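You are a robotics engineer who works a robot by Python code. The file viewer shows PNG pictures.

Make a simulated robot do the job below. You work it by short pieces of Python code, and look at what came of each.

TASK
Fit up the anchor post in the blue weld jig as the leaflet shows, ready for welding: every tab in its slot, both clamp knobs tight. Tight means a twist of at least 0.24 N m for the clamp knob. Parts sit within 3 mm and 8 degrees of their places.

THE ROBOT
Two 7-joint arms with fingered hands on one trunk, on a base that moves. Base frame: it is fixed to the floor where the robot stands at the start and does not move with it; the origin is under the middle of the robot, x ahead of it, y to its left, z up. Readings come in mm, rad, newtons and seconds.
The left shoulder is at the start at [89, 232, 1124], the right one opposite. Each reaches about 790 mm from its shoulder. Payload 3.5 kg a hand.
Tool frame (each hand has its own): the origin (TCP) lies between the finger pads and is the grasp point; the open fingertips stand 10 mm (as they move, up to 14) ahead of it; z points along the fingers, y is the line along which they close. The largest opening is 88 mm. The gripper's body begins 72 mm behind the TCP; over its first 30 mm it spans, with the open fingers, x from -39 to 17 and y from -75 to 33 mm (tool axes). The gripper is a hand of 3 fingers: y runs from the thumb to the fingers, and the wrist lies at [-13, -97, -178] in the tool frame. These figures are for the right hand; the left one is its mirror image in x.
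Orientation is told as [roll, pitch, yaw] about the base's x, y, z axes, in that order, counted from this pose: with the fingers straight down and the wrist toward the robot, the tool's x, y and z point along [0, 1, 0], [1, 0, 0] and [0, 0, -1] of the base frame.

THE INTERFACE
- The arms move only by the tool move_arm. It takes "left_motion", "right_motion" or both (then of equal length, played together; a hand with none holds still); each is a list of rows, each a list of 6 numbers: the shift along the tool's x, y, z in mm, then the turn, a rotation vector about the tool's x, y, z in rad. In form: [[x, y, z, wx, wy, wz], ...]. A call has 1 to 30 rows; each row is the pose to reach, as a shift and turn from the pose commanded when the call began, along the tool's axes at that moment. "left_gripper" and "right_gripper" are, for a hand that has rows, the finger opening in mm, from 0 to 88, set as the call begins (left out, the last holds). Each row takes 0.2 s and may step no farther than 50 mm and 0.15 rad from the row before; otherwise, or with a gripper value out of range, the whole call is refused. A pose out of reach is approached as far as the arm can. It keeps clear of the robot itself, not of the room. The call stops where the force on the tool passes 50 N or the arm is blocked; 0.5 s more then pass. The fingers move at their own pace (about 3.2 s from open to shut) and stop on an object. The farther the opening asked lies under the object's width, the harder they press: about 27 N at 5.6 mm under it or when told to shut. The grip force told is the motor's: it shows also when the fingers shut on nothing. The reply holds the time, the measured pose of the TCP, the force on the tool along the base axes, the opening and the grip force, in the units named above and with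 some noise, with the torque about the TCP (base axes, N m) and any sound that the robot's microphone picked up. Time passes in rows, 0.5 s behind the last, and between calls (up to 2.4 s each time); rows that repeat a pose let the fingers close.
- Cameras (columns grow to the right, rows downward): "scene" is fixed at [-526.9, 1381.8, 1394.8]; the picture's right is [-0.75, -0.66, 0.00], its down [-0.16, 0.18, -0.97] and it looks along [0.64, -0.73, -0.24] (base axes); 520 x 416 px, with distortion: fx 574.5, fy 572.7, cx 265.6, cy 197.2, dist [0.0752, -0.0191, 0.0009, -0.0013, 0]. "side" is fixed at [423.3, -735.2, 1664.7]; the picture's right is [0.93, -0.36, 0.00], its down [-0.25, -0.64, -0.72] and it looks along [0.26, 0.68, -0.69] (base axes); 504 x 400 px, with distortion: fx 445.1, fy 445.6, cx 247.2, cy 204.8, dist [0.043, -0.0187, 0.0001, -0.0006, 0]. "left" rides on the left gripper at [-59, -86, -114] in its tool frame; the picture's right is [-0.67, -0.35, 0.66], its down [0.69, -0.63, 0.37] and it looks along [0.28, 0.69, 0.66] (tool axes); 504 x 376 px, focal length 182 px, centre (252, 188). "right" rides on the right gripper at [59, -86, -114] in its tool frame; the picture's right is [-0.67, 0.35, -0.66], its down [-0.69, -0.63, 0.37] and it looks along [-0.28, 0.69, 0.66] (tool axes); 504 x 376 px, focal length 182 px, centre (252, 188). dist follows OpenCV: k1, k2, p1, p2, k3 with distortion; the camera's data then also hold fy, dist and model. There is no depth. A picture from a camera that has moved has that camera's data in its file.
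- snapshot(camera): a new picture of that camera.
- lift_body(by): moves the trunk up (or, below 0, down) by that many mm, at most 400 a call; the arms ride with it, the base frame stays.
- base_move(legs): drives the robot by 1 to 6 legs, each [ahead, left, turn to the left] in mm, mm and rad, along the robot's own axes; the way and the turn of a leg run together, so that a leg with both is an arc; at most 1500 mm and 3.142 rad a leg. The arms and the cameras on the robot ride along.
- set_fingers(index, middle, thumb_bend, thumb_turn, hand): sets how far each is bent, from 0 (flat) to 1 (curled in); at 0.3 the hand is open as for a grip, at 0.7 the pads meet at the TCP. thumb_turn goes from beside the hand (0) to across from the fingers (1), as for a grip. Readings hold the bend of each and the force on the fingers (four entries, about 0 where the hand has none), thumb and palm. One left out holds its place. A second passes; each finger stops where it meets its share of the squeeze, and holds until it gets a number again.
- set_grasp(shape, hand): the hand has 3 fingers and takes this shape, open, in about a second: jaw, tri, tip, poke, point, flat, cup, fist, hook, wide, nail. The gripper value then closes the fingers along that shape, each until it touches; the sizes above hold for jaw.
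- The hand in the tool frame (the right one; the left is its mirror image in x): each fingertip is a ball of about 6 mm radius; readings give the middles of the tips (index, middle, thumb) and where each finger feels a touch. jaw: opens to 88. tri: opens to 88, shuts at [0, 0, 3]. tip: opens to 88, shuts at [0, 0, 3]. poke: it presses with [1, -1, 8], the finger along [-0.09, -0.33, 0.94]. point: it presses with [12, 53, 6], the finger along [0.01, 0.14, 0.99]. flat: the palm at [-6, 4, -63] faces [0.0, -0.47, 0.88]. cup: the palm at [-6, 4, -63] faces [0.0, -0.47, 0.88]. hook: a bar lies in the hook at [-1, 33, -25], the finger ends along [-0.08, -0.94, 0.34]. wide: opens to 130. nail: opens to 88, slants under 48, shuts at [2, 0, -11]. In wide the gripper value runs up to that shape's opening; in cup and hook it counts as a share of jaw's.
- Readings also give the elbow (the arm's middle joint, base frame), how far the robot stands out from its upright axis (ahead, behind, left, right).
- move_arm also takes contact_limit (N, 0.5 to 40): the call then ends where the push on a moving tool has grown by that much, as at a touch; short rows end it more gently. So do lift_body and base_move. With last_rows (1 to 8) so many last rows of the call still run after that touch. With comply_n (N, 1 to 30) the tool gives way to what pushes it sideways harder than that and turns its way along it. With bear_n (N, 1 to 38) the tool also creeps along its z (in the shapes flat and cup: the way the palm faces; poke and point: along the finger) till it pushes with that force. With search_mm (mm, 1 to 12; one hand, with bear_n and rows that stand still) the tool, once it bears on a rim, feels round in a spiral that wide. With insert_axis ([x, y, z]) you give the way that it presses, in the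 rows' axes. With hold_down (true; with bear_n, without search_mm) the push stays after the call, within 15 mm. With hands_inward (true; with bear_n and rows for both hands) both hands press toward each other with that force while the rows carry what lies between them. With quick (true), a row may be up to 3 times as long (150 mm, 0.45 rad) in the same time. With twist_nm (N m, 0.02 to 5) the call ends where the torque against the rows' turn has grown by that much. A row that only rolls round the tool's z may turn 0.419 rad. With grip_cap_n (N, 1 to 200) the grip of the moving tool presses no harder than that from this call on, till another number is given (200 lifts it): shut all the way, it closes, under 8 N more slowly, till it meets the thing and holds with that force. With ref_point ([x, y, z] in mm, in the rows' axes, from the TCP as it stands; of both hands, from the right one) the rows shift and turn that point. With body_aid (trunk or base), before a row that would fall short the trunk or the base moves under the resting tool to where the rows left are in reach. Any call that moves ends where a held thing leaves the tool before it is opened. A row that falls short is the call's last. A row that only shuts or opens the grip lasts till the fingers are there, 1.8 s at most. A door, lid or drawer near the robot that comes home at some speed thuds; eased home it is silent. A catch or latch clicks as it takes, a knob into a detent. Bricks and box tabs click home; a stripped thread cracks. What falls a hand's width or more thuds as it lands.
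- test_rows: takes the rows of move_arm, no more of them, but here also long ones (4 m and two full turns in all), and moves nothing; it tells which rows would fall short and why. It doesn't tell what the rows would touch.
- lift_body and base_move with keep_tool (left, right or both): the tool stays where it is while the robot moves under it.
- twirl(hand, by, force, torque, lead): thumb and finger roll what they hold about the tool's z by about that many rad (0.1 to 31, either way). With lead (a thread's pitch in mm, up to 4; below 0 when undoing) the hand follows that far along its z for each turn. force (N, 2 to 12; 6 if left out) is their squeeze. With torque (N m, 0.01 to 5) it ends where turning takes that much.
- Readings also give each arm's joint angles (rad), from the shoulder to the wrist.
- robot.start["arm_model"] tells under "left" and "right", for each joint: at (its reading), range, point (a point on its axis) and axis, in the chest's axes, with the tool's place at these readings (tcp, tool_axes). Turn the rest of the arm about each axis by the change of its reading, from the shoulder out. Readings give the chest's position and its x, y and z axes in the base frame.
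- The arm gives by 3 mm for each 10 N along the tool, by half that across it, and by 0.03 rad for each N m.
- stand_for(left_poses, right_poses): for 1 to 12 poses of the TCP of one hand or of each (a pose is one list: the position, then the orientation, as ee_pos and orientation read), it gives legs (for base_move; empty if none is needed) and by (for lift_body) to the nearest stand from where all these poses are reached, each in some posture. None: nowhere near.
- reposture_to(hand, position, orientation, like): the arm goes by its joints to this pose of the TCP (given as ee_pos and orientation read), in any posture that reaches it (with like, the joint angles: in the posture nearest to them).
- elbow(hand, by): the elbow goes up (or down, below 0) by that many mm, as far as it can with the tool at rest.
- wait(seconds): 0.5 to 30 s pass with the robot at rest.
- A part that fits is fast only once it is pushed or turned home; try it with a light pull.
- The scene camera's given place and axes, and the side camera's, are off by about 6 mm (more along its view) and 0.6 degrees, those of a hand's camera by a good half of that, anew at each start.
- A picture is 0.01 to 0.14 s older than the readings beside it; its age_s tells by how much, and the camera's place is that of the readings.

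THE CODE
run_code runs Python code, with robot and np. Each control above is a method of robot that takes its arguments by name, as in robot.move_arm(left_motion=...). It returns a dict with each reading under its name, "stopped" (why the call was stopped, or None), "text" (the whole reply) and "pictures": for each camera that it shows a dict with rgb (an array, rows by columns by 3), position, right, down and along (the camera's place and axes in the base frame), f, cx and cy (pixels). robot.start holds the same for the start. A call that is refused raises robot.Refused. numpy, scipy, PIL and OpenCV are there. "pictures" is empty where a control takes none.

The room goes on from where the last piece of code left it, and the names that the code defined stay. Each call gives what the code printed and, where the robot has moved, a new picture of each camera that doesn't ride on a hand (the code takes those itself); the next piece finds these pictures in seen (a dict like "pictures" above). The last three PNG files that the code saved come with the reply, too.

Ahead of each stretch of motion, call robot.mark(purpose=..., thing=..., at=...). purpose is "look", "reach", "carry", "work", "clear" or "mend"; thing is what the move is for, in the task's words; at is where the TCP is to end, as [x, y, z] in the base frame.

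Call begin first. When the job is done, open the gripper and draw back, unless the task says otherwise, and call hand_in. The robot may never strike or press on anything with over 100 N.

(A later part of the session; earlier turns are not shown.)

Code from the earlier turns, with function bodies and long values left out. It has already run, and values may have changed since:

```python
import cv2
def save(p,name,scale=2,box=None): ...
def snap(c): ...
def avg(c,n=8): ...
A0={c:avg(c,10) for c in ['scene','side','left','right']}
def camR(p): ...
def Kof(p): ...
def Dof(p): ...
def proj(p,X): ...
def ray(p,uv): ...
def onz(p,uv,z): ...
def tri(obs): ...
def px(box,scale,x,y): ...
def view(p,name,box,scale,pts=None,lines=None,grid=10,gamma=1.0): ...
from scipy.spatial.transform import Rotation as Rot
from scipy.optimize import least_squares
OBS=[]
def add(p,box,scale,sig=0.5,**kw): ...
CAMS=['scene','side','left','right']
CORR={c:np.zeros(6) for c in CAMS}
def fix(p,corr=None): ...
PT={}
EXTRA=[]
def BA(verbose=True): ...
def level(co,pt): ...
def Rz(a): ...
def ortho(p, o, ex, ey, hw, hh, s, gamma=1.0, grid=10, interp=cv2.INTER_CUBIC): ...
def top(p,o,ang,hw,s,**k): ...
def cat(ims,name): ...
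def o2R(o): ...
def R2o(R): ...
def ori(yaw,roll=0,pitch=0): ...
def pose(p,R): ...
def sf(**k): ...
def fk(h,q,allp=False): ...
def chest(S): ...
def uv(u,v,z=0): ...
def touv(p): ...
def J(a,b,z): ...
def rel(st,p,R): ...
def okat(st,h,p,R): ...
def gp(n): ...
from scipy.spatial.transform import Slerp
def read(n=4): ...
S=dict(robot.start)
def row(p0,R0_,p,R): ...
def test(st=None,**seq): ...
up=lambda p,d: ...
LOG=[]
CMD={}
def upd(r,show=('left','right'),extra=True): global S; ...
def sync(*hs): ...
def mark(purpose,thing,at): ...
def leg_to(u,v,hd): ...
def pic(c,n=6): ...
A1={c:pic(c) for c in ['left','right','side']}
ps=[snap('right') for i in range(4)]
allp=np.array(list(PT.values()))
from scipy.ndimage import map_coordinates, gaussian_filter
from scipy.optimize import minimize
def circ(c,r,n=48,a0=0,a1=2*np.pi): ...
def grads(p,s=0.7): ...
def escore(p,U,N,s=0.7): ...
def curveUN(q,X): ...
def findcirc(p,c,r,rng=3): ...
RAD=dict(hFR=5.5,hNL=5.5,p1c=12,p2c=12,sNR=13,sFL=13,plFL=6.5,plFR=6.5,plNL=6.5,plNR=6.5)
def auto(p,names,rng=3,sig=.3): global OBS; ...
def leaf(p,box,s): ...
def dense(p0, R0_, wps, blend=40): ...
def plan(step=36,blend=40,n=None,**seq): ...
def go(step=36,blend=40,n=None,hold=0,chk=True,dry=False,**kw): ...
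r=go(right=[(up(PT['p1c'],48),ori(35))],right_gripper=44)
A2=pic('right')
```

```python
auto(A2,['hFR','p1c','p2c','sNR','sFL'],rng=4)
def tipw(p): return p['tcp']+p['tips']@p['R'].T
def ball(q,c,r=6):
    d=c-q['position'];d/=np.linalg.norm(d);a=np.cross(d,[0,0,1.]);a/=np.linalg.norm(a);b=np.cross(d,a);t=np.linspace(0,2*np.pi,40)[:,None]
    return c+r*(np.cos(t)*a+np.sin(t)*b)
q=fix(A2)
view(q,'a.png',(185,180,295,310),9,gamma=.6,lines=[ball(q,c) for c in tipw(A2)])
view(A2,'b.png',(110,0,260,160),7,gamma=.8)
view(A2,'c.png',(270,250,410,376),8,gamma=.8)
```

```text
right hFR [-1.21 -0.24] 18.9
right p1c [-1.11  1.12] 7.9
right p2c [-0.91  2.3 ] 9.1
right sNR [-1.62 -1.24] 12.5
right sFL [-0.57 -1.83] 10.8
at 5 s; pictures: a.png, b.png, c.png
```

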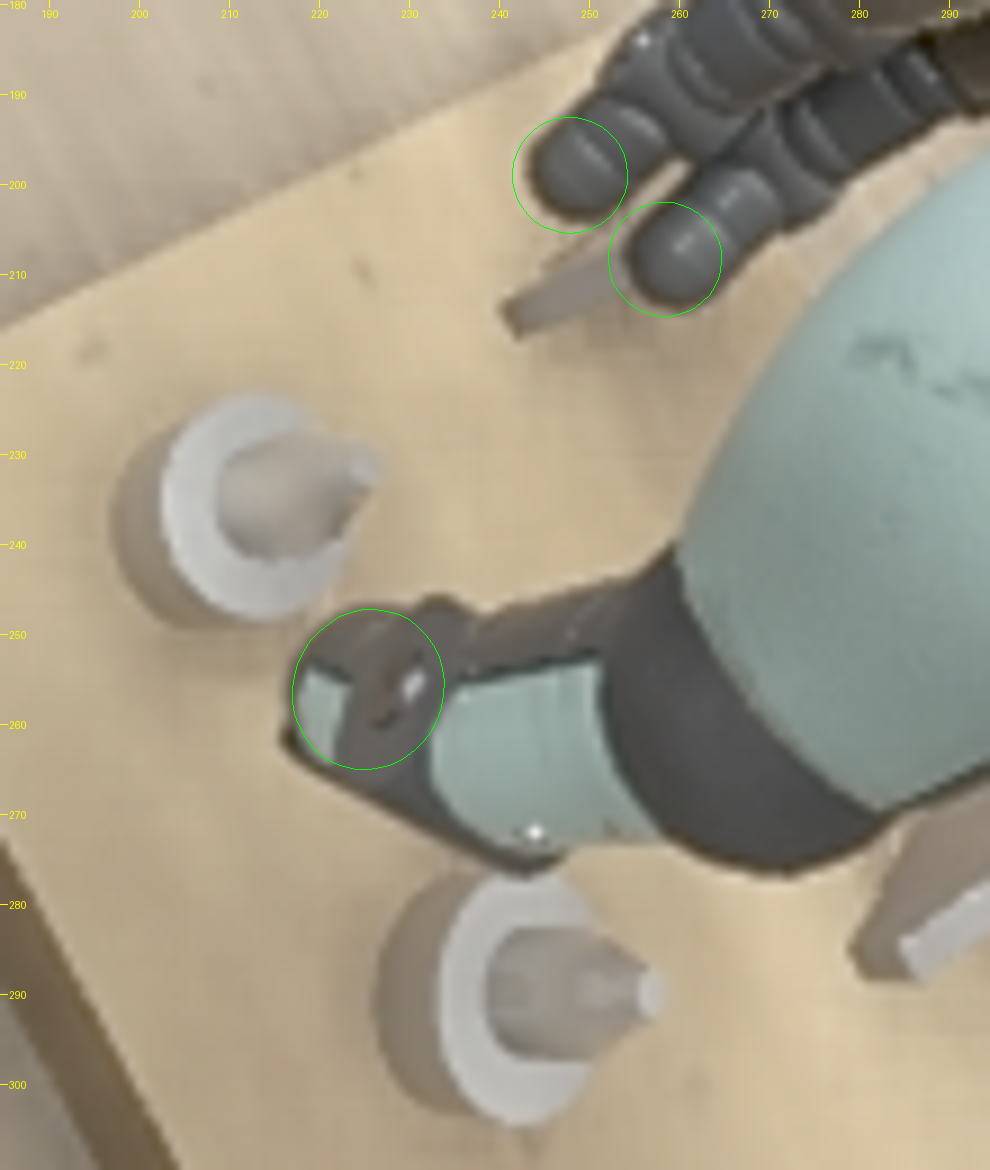

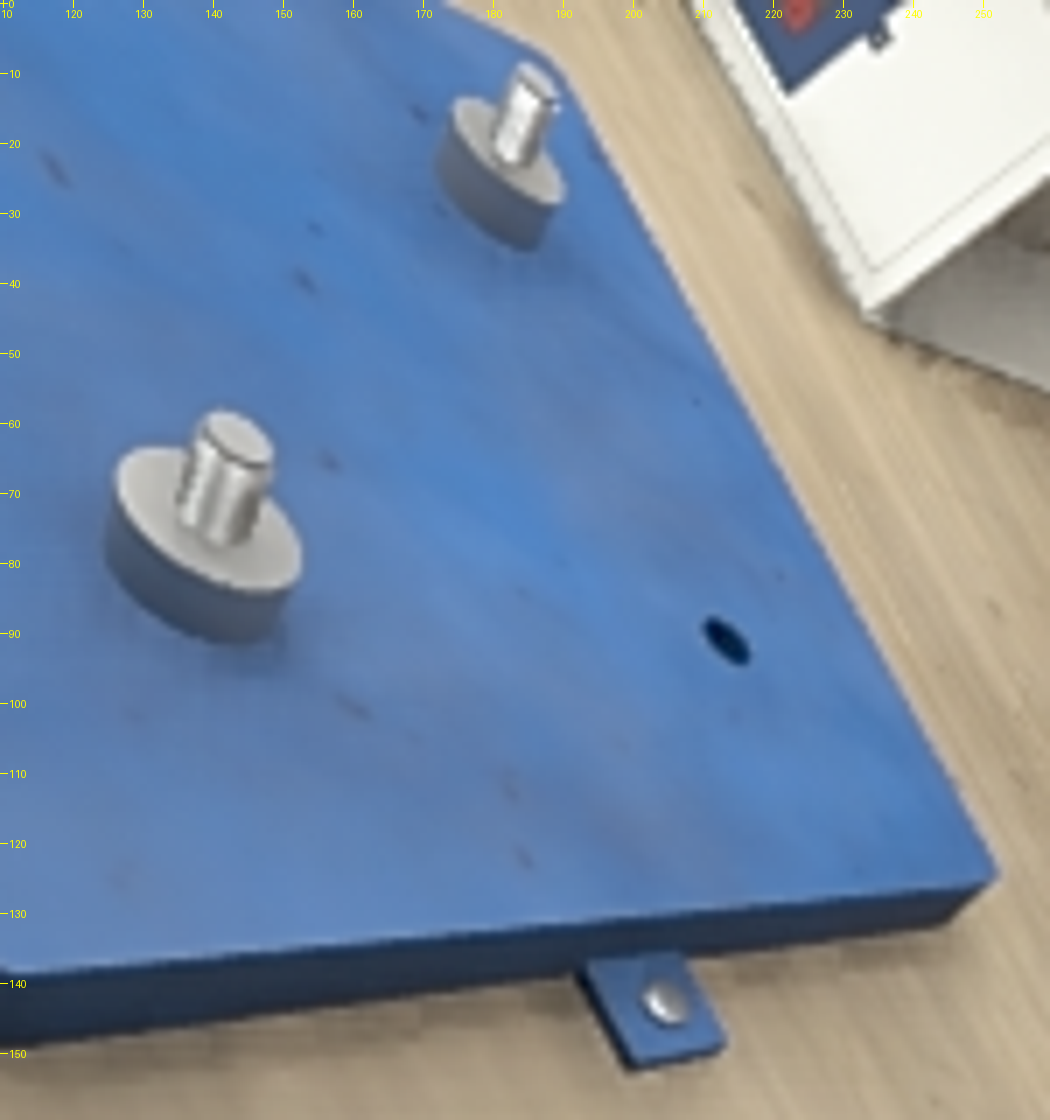

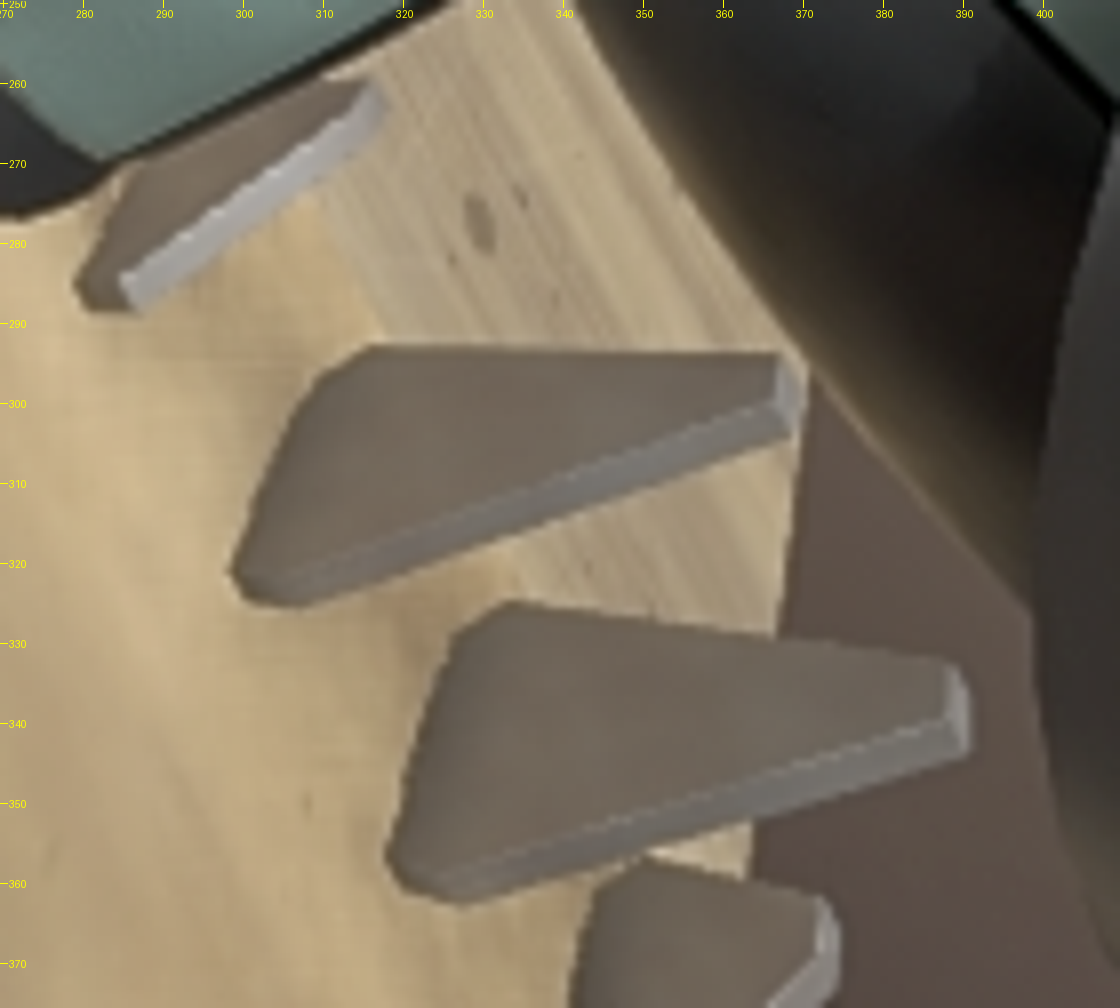

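```python
add(A2,(185,180),9,p1t=(364,467),p2t=(651,993))
add(A2,(110,0),7,bR=(665,1002),sNRt=(234,438),sFLt=(537,82))
add(A2,(270,250),8,g3=(373,100),g4=(788,388),g5=(957,707),g6=(828,933),knot=(480,224))
add(A1['right'],(0,0),3,sig=.6,sFLt=(31,341),bR=(268,681),p1t=(341,912),p2t=(444,971),g1=(501,733),g2=(570,784),g5=(746,914))
add(A1['left'],(0,0),3,sig=.6,sNRt=(1481,548),bL=(1052,721),bR=(1480,407),k1=(1042,221),k2=(1236,46),lf1=(640,247),lf2=(902,492))
add(A0['right'],(0,10),6,sNRt=(83,617))
TIPOBS=[(A2,0,px((185,180),9,583,166)),(A2,1,px((185,180),9,681,254))]
def fproj(p,R,pos,X):
    Xc=(X-pos)@R.T;x=Xc[:,0]/Xc[:,2];y=Xc[:,1]/Xc[:,2]
    if 'dist' in p:
        k=p['dist'];r2=x*x+y*y;g=1+k[0]*r2+k[1]*r2*r2
        x,y=x*g+2*k[2]*x*y+k[3]*(r2+2*x*x),y*g+k[2]*(r2+2*y*y)+2*k[3]*x*y
    return np.c_[p['f']*x+p['cx'],p.get('fy',p['f'])*y+p['cy']]
def BA(verbose=True,show=None):
    cnt={}
    for o in OBS: cnt[o[1]]=cnt.get(o[1],0)+1
    names=sorted(n for n in cnt if cnt[n]>1); ix={n:i for i,n in enumerate(names)}
    pics={}
    for p,n,u,s in OBS:
        if n in ix: pics.setdefault(id(p),[p,[],[],[]]);e=pics[id(p)];e[1].append(ix[n]);e[2].append(u);e[3].append(s)
    pics=[(p,np.array(a),np.array(b),np.array(c),camR(p)) for p,a,b,c in pics.values()]
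    N=len(names);M=len(pics)
    x0=np.concatenate([CORR[c] for c in CAMS]+[PT[n] if n in PT else tri([(fix(o[0]),o[2]) for o in OBS if o[1]==n])[0] for n in names]+[np.zeros(6*M)])
    def un(x): return {c:x[6*i:6*i+6] for i,c in enumerate(CAMS)},x[24:24+3*N].reshape(N,3),x[24+3*N:].reshape(M,6)
    def res(x):
        co,X,E=un(x); r=[]
        for (p,a,b,s,R),e in zip(pics,E):
            hand=p['cam'] in('left','right');c=co[p['cam']]+e
            r.append(((fproj(p,cv2.Rodrigues(c[3:])[0]@R,p['position']+R.T@c[:3],X[a])-b)/s[:,None]).ravel())
            r.append(e/(np.array([.3,.3,.3,.001,.001,.001])*(1 if hand else .02)))
        for c in CAMS: r.append(co[c]/((1 if c in('scene','side') else .55)*np.array([4,4,8,.007,.007,.007])))
        for p,i,u in TIPOBS:
            c=co[p['cam']];R=camR(p);r.append((fproj(p,cv2.Rodrigues(c[3:])[0]@R,p['position']+R.T@c[:3],tipw(p)[i:i+1])[0]-u)/.7)
        pt=dict(zip(names,X))
        for f in EXTRA: r.append(np.array(f(co,pt)))
        return np.concatenate(r)
    s=least_squares(res,x0,x_scale='jac',loss='soft_l1',f_scale=2)
    co,X,E=un(s.x); CORR.update(co); PT.update(dict(zip(names,X)))
    sd=np.sqrt(np.diag(np.linalg.inv(s.jac.T@s.jac))); cs_,ps_,_=un(sd)
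    if verbose:
        print('cost',s.cost,len(s.fun)-len(s.x))
        for c in CAMS: print(c,co[c][:3],np.degrees(co[c][3:]),'sd',cs_[c][:3],np.degrees(cs_[c][3:]))
        for n in (show or names): print(n,PT[n],touv(PT[n])[:2],ps_[ix[n]],max(np.abs(proj(fix(o[0]),PT[n])[0]-o[2]).max() for o in OBS if o[1]==n).round(1))
        print('pic err',np.abs(E[:,:3]).max(1),np.abs(E[:,3:]).max(1)*1000)
def studs(co,pt): return list((pt['sNRt']-pt['sNR'])[:2]/.2)+list((pt['sFLt']-pt['sFL'])[:2]/.2)+[(pt['sNRt']-pt['sFLt'])[2]/.2]+list((pt['sNR']+pt['sFL']-pt['hFR']-pt['hNL'])[:2]/.1)+list((Rz(np.pi/2)@(pt['hFR']-pt['hNL'])-(pt['sFL']-pt['sNR']))[:2]/.1)
EXTRA.append(studs)
BA()
```

```text
cost 25.850823785705142 205
scene [0.97 0.16 3.63] [-0.36  0.16  0.03] sd [3.24 3.23 5.6 ] [0.1  0.1  0.17]
side [-2.68  1.34  3.83] [0.24 0.46 0.18] sd [2.83 2.79 2.82] [0.15 0.15 0.14]
left [ 2.98 -0.31  1.27] [ 0.04 -0.32  0.12] sd [1.27 1.06 1.59] [0.12 0.16 0.1 ]
right [-0.5   0.53  6.46] [0.03 0.13 0.12] sd [0.52 0.57 1.63] [0.11 0.1  0.09]
bL [559.94 219.61 847.79] [593.19  99.43] [1.52 1.27 1.6 ] 0.3
bR [614.41 -37.81 847.76] [ 593.41 -163.69] [1.33 0.73 1.57] 0.5
cap [ 939.86 -335.07  853.66] [ 850.57 -521.67] [2.46 1.29 2.26] 0.4
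g1 [ 661.36 -138.08  934.11] [ 618.67 -271.49] [1.46 0.74 1.55] 0.5
g2 [ 672.1  -186.73  934.06] [ 619.15 -321.31] [1.49 0.76 1.55] 0.6
g3 [ 682.59 -235.21  895.81] [ 619.42 -370.91] [1.63 0.78 1.68] 0.7
g4 [ 693.35 -284.39  934.14] [ 619.8  -421.25] [1.58 0.83 1.54] 0.5
g5 [ 703.13 -333.52  934.05] [ 619.24 -471.34] [1.57 0.93 1.55] 0.4
g6 [ 714.16 -381.23  895.74] [ 620.2  -520.29] [1.69 1.07 1.69] 0.1
hFR [653.76  47.95 859.85] [649.59 -87.89] [1.31 0.76 1.44] 0.5
hNL [520.98 134.25 859.93] [537.46  23.93] [1.22 0.82 1.48] 0.2
k1 [944.93   7.71 859.61] [ 926.21 -187.3 ] [2.28 1.33 1.87] 0.6
k2 [ 955.87 -159.25  859.56] [ 902.49 -352.93] [2.25 1.27 1.86] 0.6
knot [ 795.05 -305.41  839.76] [ 714.99 -462.79] [1.96 1.03 1.99] 0.7
lf0 [ 835.59  678.28 1106.25] [957.5  491.41] [3.79 3.53 1.9 ] 0.3
lf1 [ 935.52  269.36 1106.27] [970.96  70.66] [3.18 1.89 1.88] 0.3
lf2 [791.   233.05 845.97] [822.06  64.93] [2.58 1.87 2.44] 0.8
lf3 [690.   643.25 845.99] [807.81 487.15] [3.63 3.39 2.44] 0.3
p1c [ 568.92 -158.16  870.74] [ 524.08 -272.07] [1.27 0.56 1.55] 0.5
p1t [ 568.9  -158.19  891.3 ] [ 524.05 -272.1 ] [1.29 0.58 1.54] 0.4
p2c [ 581.4  -216.82  870.71] [ 524.19 -332.05] [1.3  0.59 1.55] 0.7
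p2t [ 581.42 -216.74  891.36] [ 524.23 -331.98] [1.31 0.62 1.54] 0.7
plFL [518.77 431.17 876.34] [596.53 314.93] [1.64 1.81 1.57] 0.2
plFR [546.11 323.41 876.36] [601.06 203.85] [1.42 1.34 1.57] 0.2
plNL [410.06 404.07 876.4 ] [484.56 310.83] [1.53 1.79 1.57] 0.3
plNR [437.42 295.93 876.35] [489.04 199.37] [1.31 1.2  1.56] 0.1
rFL [ 674.81 -105.69  858.86] [ 638.52 -242.56] [1.7  0.95 1.74] 0.6
rNL [ 529.01 -136.72  858.9 ] [ 489.45 -242.87] [1.31 0.75 1.72] 0.6
sFL [630.52 157.49 871.67] [649.44  24.09] [1.31 0.9  1.38] 0.7
sFLt [630.5  157.48 886.1 ] [649.43  24.09] [1.32 0.91 1.39] 0.3
sNR [544.21  24.69 871.6 ] [537.61 -88.05] [1.21 0.69 1.37] 0.9
sNRt [544.2   24.74 886.1 ] [537.6  -88.01] [1.21 0.7  1.39] 0.7
pic err [0.16 0.14 0.   0.   0.17 0.1  0.13] [0.87 0.72 0.   0.   0.51 0.4  0.56]
at 5 s; pictures: none, as the robot has not moved
```

```python
JC=np.mean([PT[n] for n in ['hFR','hNL','sFL','sNR']],0);JC[2]=860
PLC=np.mean([PT[n] for n in ['plFL','plFR','plNL','plNR']],0)
OFFP=np.array([-1.7,-0.9,0])
R=ori(35); tgt=np.r_[PT['p1c'][:2],871.5]-R@OFFP
mark('reach','locating pin',tgt)
go(right=[(tgt,R)],step=20,right_gripper=38)
def grip(h,o,n=1,**k):
    r=robot.move_arm(**{h+'_motion':[[0]*6]*n,h+'_gripper':o},**k); upd(r,show=[h]); return r
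B=pic('right',3)
q=fix(B);view(q,'a.png',(185,160,295,290),8,gamma=.6,lines=[circ(PT['p1c'],12)])
print(S['right_R'].T@(PT['p1c']-S['right_ee_pos']))
```

```text
t 5.8 stopped: None {"right joints allow a turn about the tool's z of": [0.524, -0.175]}
  right [ 569.6 -157.1  872.3] [ 0.   -0.06 34.95] F [0.1, 0.2, -0.5] T [-0.03, -0.02, 0.01] open 36.0 g 0.0
    tips [[5.0, 24.1, 3.7], [-9.5, 25.3, 3.6], [-0.1, -26.4, 1.3]] ff [0.1, 0.0, 0.1, 0.1, 0.0, 0.0] q [0.86, 1.714, -0.937, 2.405, -2.414, 0.869, -2.505]
   err right [ 0.92 -0.85  0.8 ] [ 0.03 -0.05 -0.05]
[-0.48 -1.16  1.56]
at 6 s; pictures: scene, side, a.png
```

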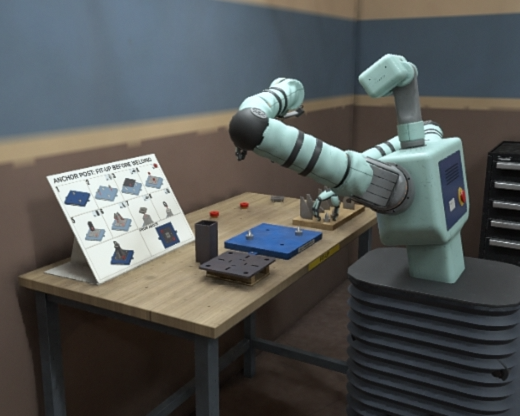

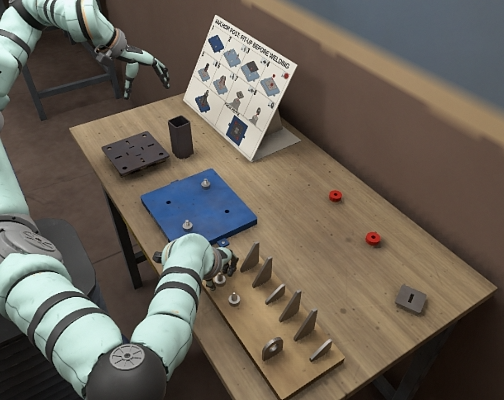

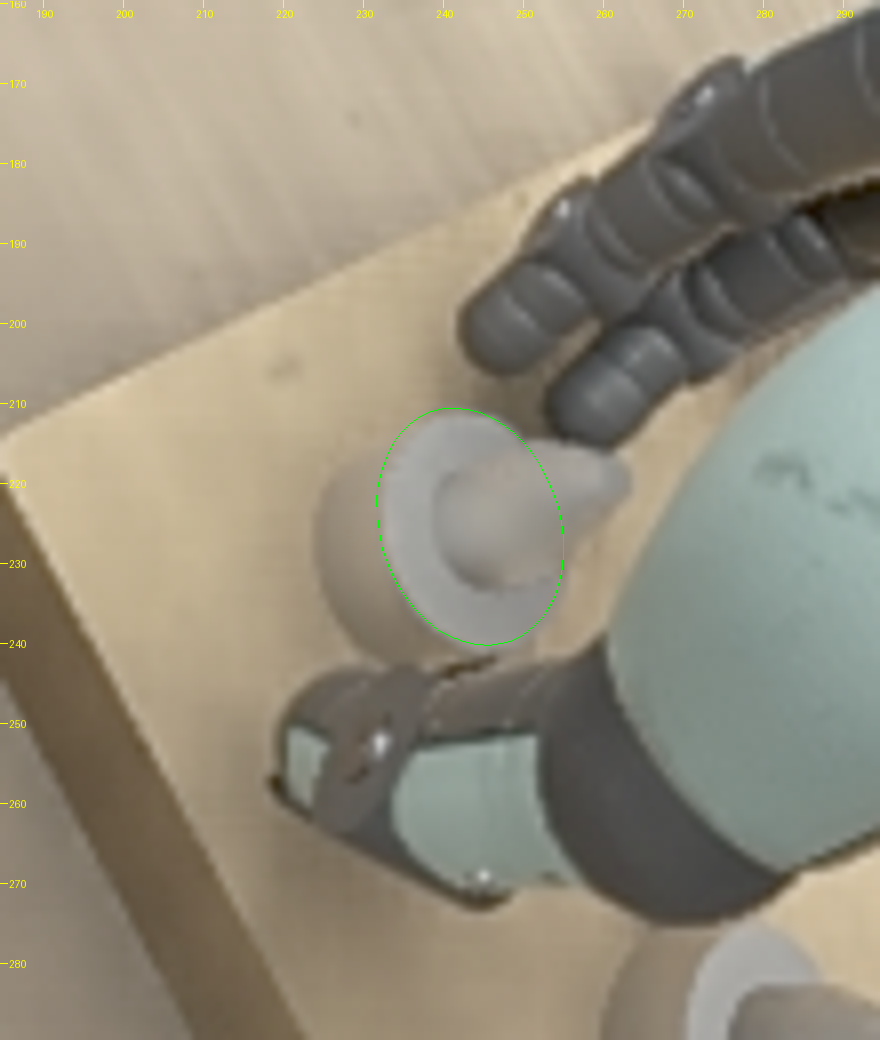

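```python
tgt=np.r_[PT['p1c'][:2],869.6]-R@OFFP
rw=row(*CMD['right'],tgt,R)
r=upd(robot.move_arm(right_motion=[rw]*4,right_gripper=12,grip_cap_n=18),show=['right']);sync('right')
print(r['text'])
B=pic('right',3)
q=fix(B);view(q,'a.png',(185,160,295,290),8,gamma=.6,lines=[circ(PT['p1c'],12)],pts=[PT['p1t']])
print(S['right_R'].T@(PT['p1c']-S['right_ee_pos']))
```

```text
t 7.0 stopped: None {'left_mean force': [-0.06, -0.09, 0.13], 'right_mean force': [0.35, 0.7, 2.61], 'right_touch': [[4.2, 10.6, 3.7], [-6.4, 11.6, 3.0], [-0.4, -10.9, 2.2]], "right joints allow a turn about the tool's z of": [0.524, -0.175]}
  right [ 568.3 -157.3  869.9] [ 0.   -0.06 34.95] F [-0.1, 0.1, 2.6] T [0.02, -0.05, 0.01] open 17.5 g 18.1
    tips [[4.8, 13.0, 3.0], [-9.3, 14.2, 3.0], [0.1, -15.0, 2.4]] ff [14.1, 6.6, 0.1, 0.0, 16.3, 0.0] q [0.853, 1.709, -0.939, 2.405, -2.428, 0.867, -2.496]
t: 7.0
left_ee_pos: [528.5, 233.8, 1130.6]
left_orientation: [0.0, 0.001, 0.208]
left_force: [-0.4, 0.0, 0.5]
left_mean force: [-0.06, -0.09, 0.13]
left_torque: [0.01, -0.01, 0.04]
left_opening: 87.7
left_grasp_force: 0.0
left_shape: jaw
left_bend: [0.3, 0.3, 0.3, 0.97]
left_finger forces: [0.1, 0.0, 0.1, 0.0, 0.1, 0.0]
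left_fingertips: [[-4.9, 49.0, 1.5], [8.7, 50.0, 3.6], [0.3, -50.0, 0.7]]
left_joint angles: [2.032, 1.19, -1.124, 2.107, 2.157, -1.988, 2.035]
left_elbow: [316.2, 483.4, 1251.6]
right_ee_pos: [568.3, -157.3, 869.9]
right_orientation: [0.0, -0.001, 0.61]
right_force: [-0.1, 0.1, 2.6]
right_mean force: [0.35, 0.7, 2.61]
right_torque: [0.02, -0.05, 0.01]
right_opening: 17.5
right_grasp_force: 18.1
right_shape: jaw
right_bend: [0.64, 0.63, 0.61, 1.0]
right_finger forces: [14.1, 6.6, 0.1, 0.0, 16.3, 0.0]
right_fingertips: [[4.8, 13.0, 3.0], [-9.3, 14.2, 3.0], [0.1, -15.0, 2.4]]
right_touch: [[4.2, 10.6, 3.7], [-6.4, 11.6, 3.0], [-0.4, -10.9, 2.2]]
right_joint angles: [0.853, 1.709, -0.939, 2.405, -2.428, 0.867, -2.496]
right_elbow: [368.3, -460.6, 1145.3]
right joints allow a turn about the tool's z of: [0.524, -0.175]
trunk travel left (down, up): [-186.0, 268.0]
robot x, y, heading: [107.3, 21.2, 0.208]
stands out: [521.0, 260.0, 471.0, 601.0]
chest position: [135.5, 28.1, 1107.1]
chest axes: [[0.9607, 0.2002, -0.1923], [-0.2039, 0.979, 0.0005], [0.1883, 0.0387, 0.9813]]
[-1.06  0.02 -0.84]
at 7 s; pictures: scene, side, a.png
```

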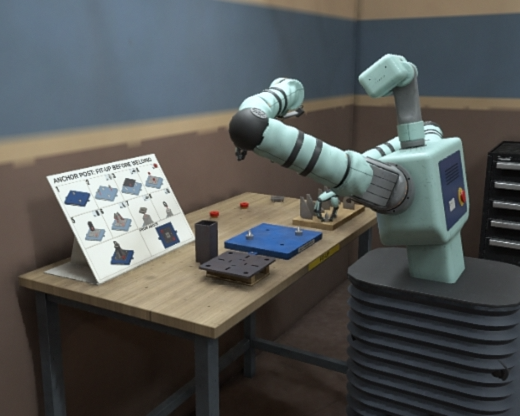

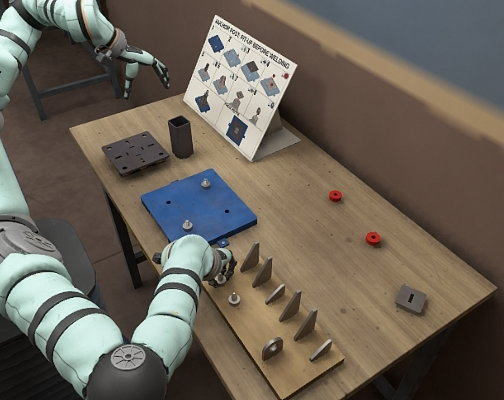

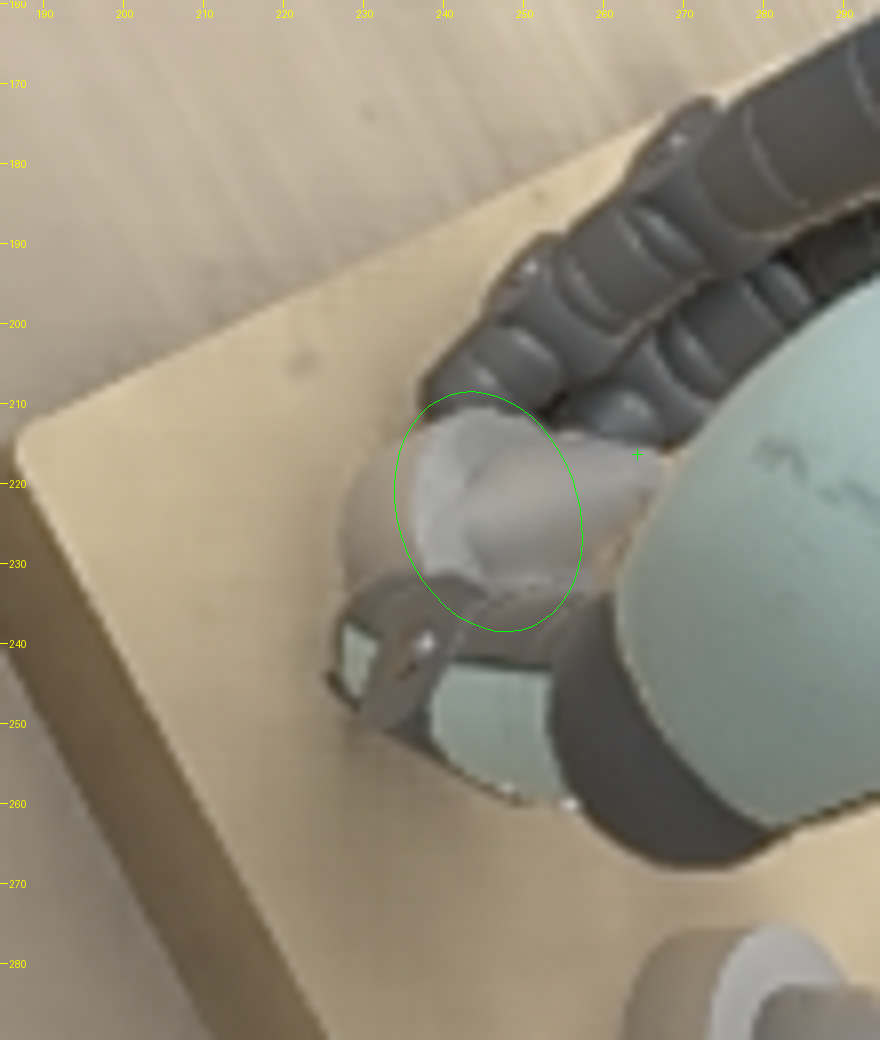

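```python
R=ori(40); OFFP=np.array([-1.8,-0.3,0]); tgt=np.r_[PT['hFR'][:2],897]-R@OFFP
mark('carry','locating pin',np.r_[tgt[:2],871])
p,Rc=CMD['right']
go(right=[(up(p,50),Rc),(up(tgt,25),R),(tgt,R)],step=26,blend=24,hold=2)
B=pic('right',6)
q=fix(B);view(q,'a.png',(185,160,295,290),8,gamma=.6,lines=[circ(PT['hFR'],5.2)])
view(q,'b.png',(0,0,504,376),2,pts=np.array(list(PT.values())),grid=20)
```

```text
t 10.6 stopped: None {'left_mean force': [0.08, -0.04, -0.05], 'right_mean force': [-0.37, -0.24, -0.94], 'right_touch': [[2.5, 9.8, 3.2], [-8.4, 10.9, 2.9], [-1.6, -12.1, 2.4]], "right joints allow a turn about the tool's z of": [6.109, -0.349]}
  right [651.4  52.  896.1] [-0.06  0.34 40.22] F [-0.8, 0.6, 0.2] T [0.03, 0.02, 0.0] open 15.2 g 17.1
    tips [[5.1, 11.2, 3.6], [-9.9, 13.8, 3.2], [0.1, -15.0, 2.4]] ff [10.9, 6.0, 0.0, 0.0, 15.5, 0.0] q [1.452, 0.977, -1.222, 1.927, -2.487, 1.264, -2.597]
   err right [-1.43  2.48 -0.9 ] [-0.27  0.23  0.22]
at 11 s; pictures: scene, side, a.png, b.png
```

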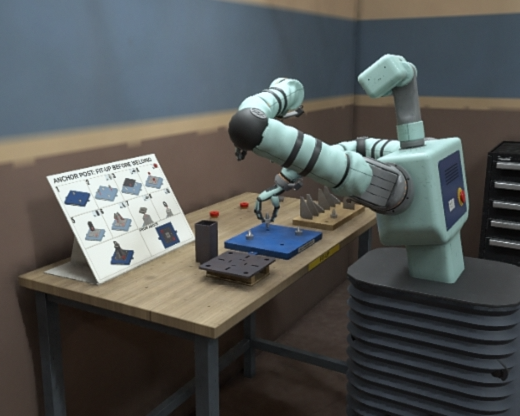

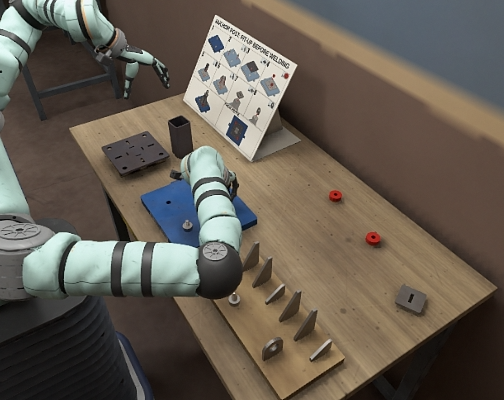

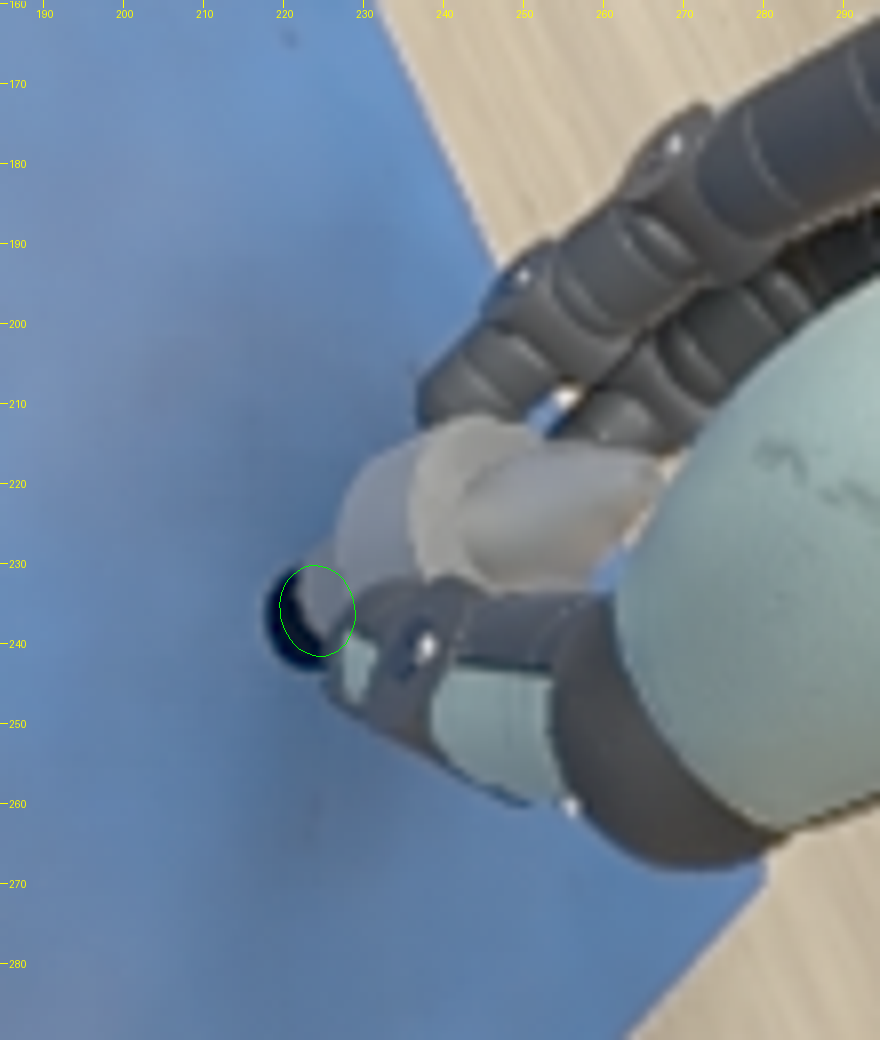

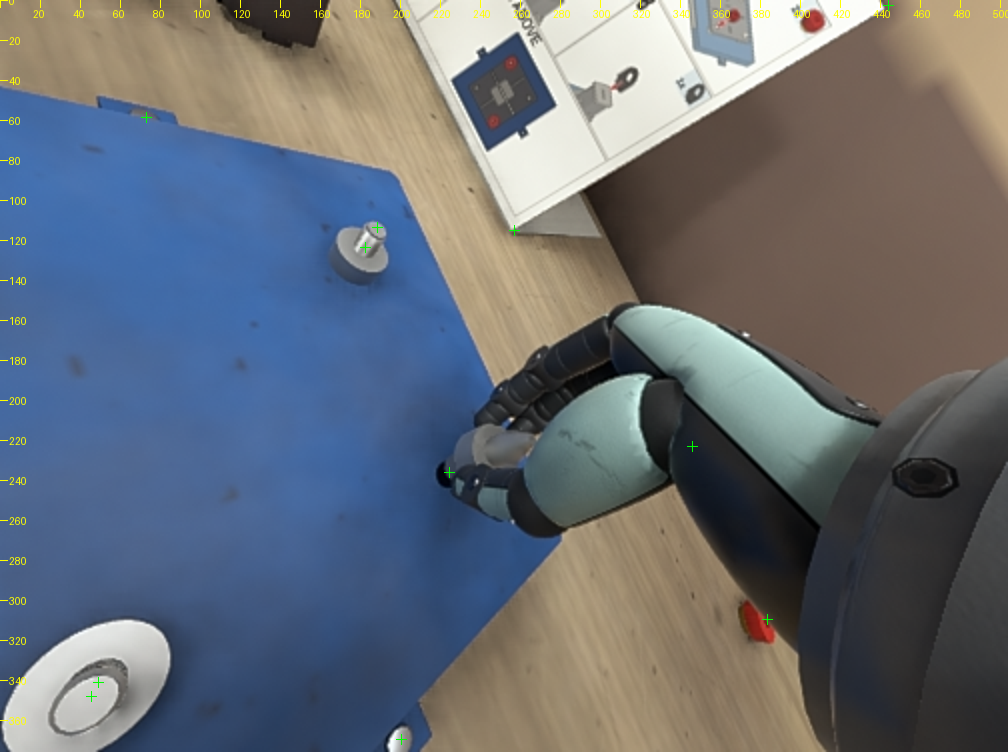

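```python
A3=B
for p in (A1['right'],A2,A3): print(p['R'].T@(p['position']-p['tcp']),(camR(p)@p['R']).ravel()*100)
print(findcirc(A3,PT['sNR'],12.5,8),findcirc(A3,PT['sNR'],13,8),findcirc(A3,PT['sFL'],12.5,4),findcirc(A3,PT['sFL'],13,4),findcirc(A3,PT['sNRt'],4.5,8),findcirc(A3,PT['sFLt'],4.5,4),findcirc(A3,PT['hFR'],5.2,4),sep='\n')
view(q,'a.png',(0,290,220,376),6,lines=[circ(PT['sNR'],13),circ(PT['sNRt'],4.5)],pts=[PT['bR']])
view(q,'b.png',(150,90,270,160),9,lines=[circ(PT['sFL'],13),circ(PT['sFLt'],4.5),circ(up(PT['sFL'],-12),13)])
leaf(A3,(.5,.1,1,1),4).save('c.png')
```

```text
[  58.75  -86.59 -114.25] [-66.83  34.93 -65.68 -68.72 -62.81  36.52 -28.5   69.54  65.97]
[  58.87  -85.86 -115.79] [-66.93  34.96 -65.56 -68.67 -62.79  36.63 -28.36  69.53  66.04]
[  59.16  -85.33 -114.55] [-67.08  34.71 -65.54 -68.42 -63.05  36.64 -28.6   69.42  66.05]
(array([ 46.3 , 343.64]), array([-2.5 ,  2.89]), np.float64(12.184533501167882))
(array([ 44.55, 344.42]), array([-4.25,  3.67]), np.float64(8.964360427277368))
(array([181.51, 124.16]), array([-0.76,  0.79]), np.float64(11.56512753946829))
(array([181.48, 123.97]), array([-0.79,  0.6 ]), np.float64(9.93739332594054))
(array([ 41.79, 351.76]), array([-3.53,  3.59]), np.float64(10.578118345885423))
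(array([187.5 , 114.55]), array([-1.24,  0.91]), np.float64(9.862064693971018))
(array([222.37, 237.23]), array([-1.98,  1.37]), np.float64(12.586615134558931))
at 11 s; pictures: a.png, b.png, c.png
```

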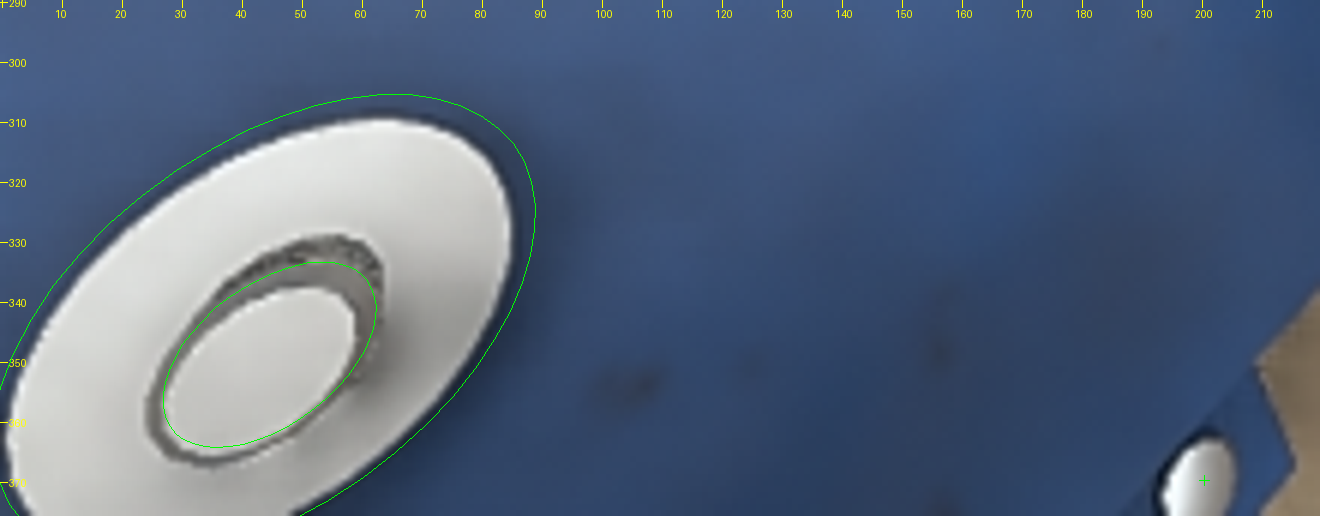

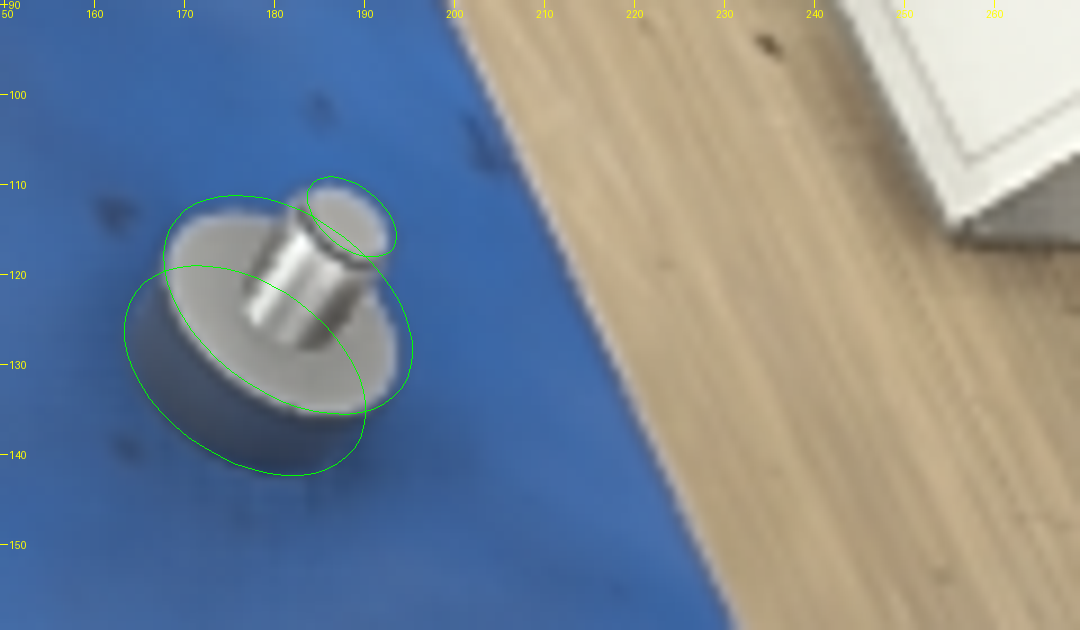

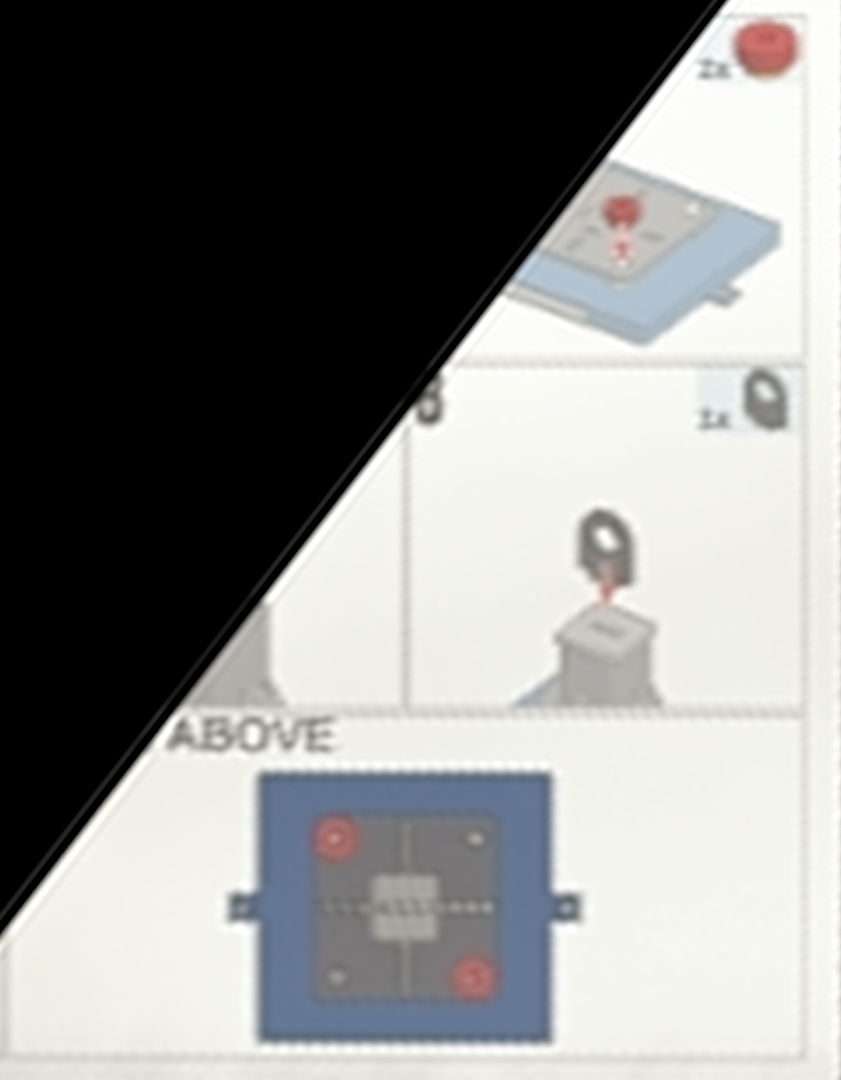

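```python
for l in LOG: print(l['left_ee_pos'],l['left_orientation'],l['robot x, y, heading'],l['chest position'])
print(A1['left']['position'],A1['left']['along']*1000);p=snap('left');print(p['position'],p['along']*1000)
p=snap('right');print(A3['position'],A3['along']*1000);print(p['position'],p['along']*1000)
RAD.update(sNR=12,sFL=12,sNRt=4,sFLt=4)
auto(A3,['sNR','sNRt'],8,sig=.5);auto(A3,['sFL','sFLt','hFR'],4)
auto(A2,['sNR','sFL'],2);auto(A0['left'],['sNR','sFL'],2);auto(A0['right'],['sNR'],2);auto(A1['left'],['sNR','sFL'],2);auto(A1['right'],['sFL'],2)
BA(show=['hFR','hNL','sNR','sFL','p1c','p2c'])
```

```text
[528.3, 234.1, 1130.9] [0.0, 0.001, 0.208] [107.6, 21.3, 0.208] [136.9, 27.9, 1106.6]
[528.6, 233.6, 1130.6] [0.002, 0.001, 0.208] [107.3, 21.2, 0.208] [135.7, 28.0, 1107.1]
[528.7, 233.6, 1130.6] [0.002, 0.001, 0.208] [107.3, 21.2, 0.208] [135.8, 27.9, 1107.1]
[528.5, 233.8, 1130.6] [0.0, 0.001, 0.208] [107.3, 21.2, 0.208] [135.5, 28.1, 1107.1]
[528.6, 234.5, 1130.5] [0.0, 0.001, 0.208] [107.3, 21.2, 0.208] [136.9, 28.5, 1106.5]
[ 457.7  159.5 1244.5] [ 621.2  420.3 -661.3]
[ 458.1  159.9 1244.2] [ 621.   420.  -661.7]
[ 548.5   42.6 1011.1] [ 712.2  226.8 -664.4]
[ 548.5   42.6 1011.1] [ 712.2  226.8 -664.4]
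right sNR [-1.45  1.72] 16.0
right sNRt [-1.92  2.68] 13.8
right sFL [-1.05  1.11] 12.1
right sFLt [-0.27  0.38] 10.6
right hFR [-1.98  1.37] 12.6
right sNR [-0.16  0.3 ] 12.4
right sFL [-0.28  0.08] 10.8
left sNR [-0.28  0.05] 17.8
left sFL [-0.34 -0.06] 11.8
right sNR [ 0.66 -0.12] 14.9
left sNR [0.13 0.34] 15.7
left sFL [ 0.21 -0.11] 15.5
right sFL [0.26 0.16] 12.7
cost 30.983846458452533 215
scene [1.42 0.68 5.11] [-0.37  0.15  0.09] sd [3.18 3.23 5.51] [0.1  0.1  0.17]
side [-2.76  0.61  4.78] [0.31 0.49 0.17] sd [2.8  2.77 2.76] [0.15 0.14 0.13]
left [ 3.29 -0.31  1.13] [ 0.07 -0.4   0.14] sd [1.22 1.   1.57] [0.12 0.16 0.1 ]
right [-0.47  0.26  6.11] [0.11 0.15 0.21] sd [0.5  0.55 1.62] [0.1  0.09 0.08]
hFR [652.86  47.41 859.35] [648.6  -88.23] [1.26 0.59 1.4 ] 1.1
hNL [520.5  133.46 859.43] [536.83  23.26] [1.14 0.65 1.45] 0.3
sNR [543.66  24.24 871.29] [536.98 -88.38] [1.16 0.55 1.33] 0.8
sFL [629.71 156.62 871.29] [648.48  23.4 ] [1.23 0.7  1.33] 0.6
p1c [ 568.18 -158.48  871.24] [ 523.29 -272.23] [1.26 0.53 1.53] 0.4
p2c [ 580.69 -217.07  871.21] [ 523.45 -332.15] [1.29 0.57 1.54] 0.6
pic err [0.14 0.12 0.   0.   0.15 0.04 0.09 0.22] [0.7  0.5  0.   0.   0.62 0.42 0.78 0.55]
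at 11 s; pictures: none, as the robot has not moved
```

```python
def cfit(T,r):
    T=np.array(T);s=least_squares(lambda c:np.linalg.norm(T[:,:2]-c,axis=1)-r,[0,0]);return s.x,s.fun
c,e=cfit(S['right_touch'],12);print(c,e)
def tw(p,X): return p['tcp']+np.atleast_2d(X)@p['R'].T
def pinmodel(c,z0=-1.3): return [circ([*c,z0],12),circ([*c,z0+12],12),circ([*c,z0],6),circ([*c,z0-20.5],2),circ([*c,z0+27],4.5)]
q=fix(A3);view(q,'a.png',(205,195,280,260),13,gamma=.6,lines=[circ(PT['hFR'],5.2)]+[tw(A3,L) for L in pinmodel(c)])
BL=pic('left');BS=pic('scene')
for n,b in(('b',BL),('c',BS)):
    u=proj(fix(b),A3['tcp'])[0].astype(int);w=35 if n=='b' else 22
    view(fix(b),n+'.png',(u[0]-w,u[1]-w,u[0]+w,u[1]+w),440/w,gamma=.7,pts=np.r_[tw(A3,[[*c,-22],[*c,25.7]]),[PT['hFR']]])
print(onz(q,[222.37,237.23],859.4))
```

```text
[-4.  -0.3] [0.01 0.03 0.04]
[651.53  47.13 859.4 ]
at 11 s; pictures: a.png, b.png, c.png
```

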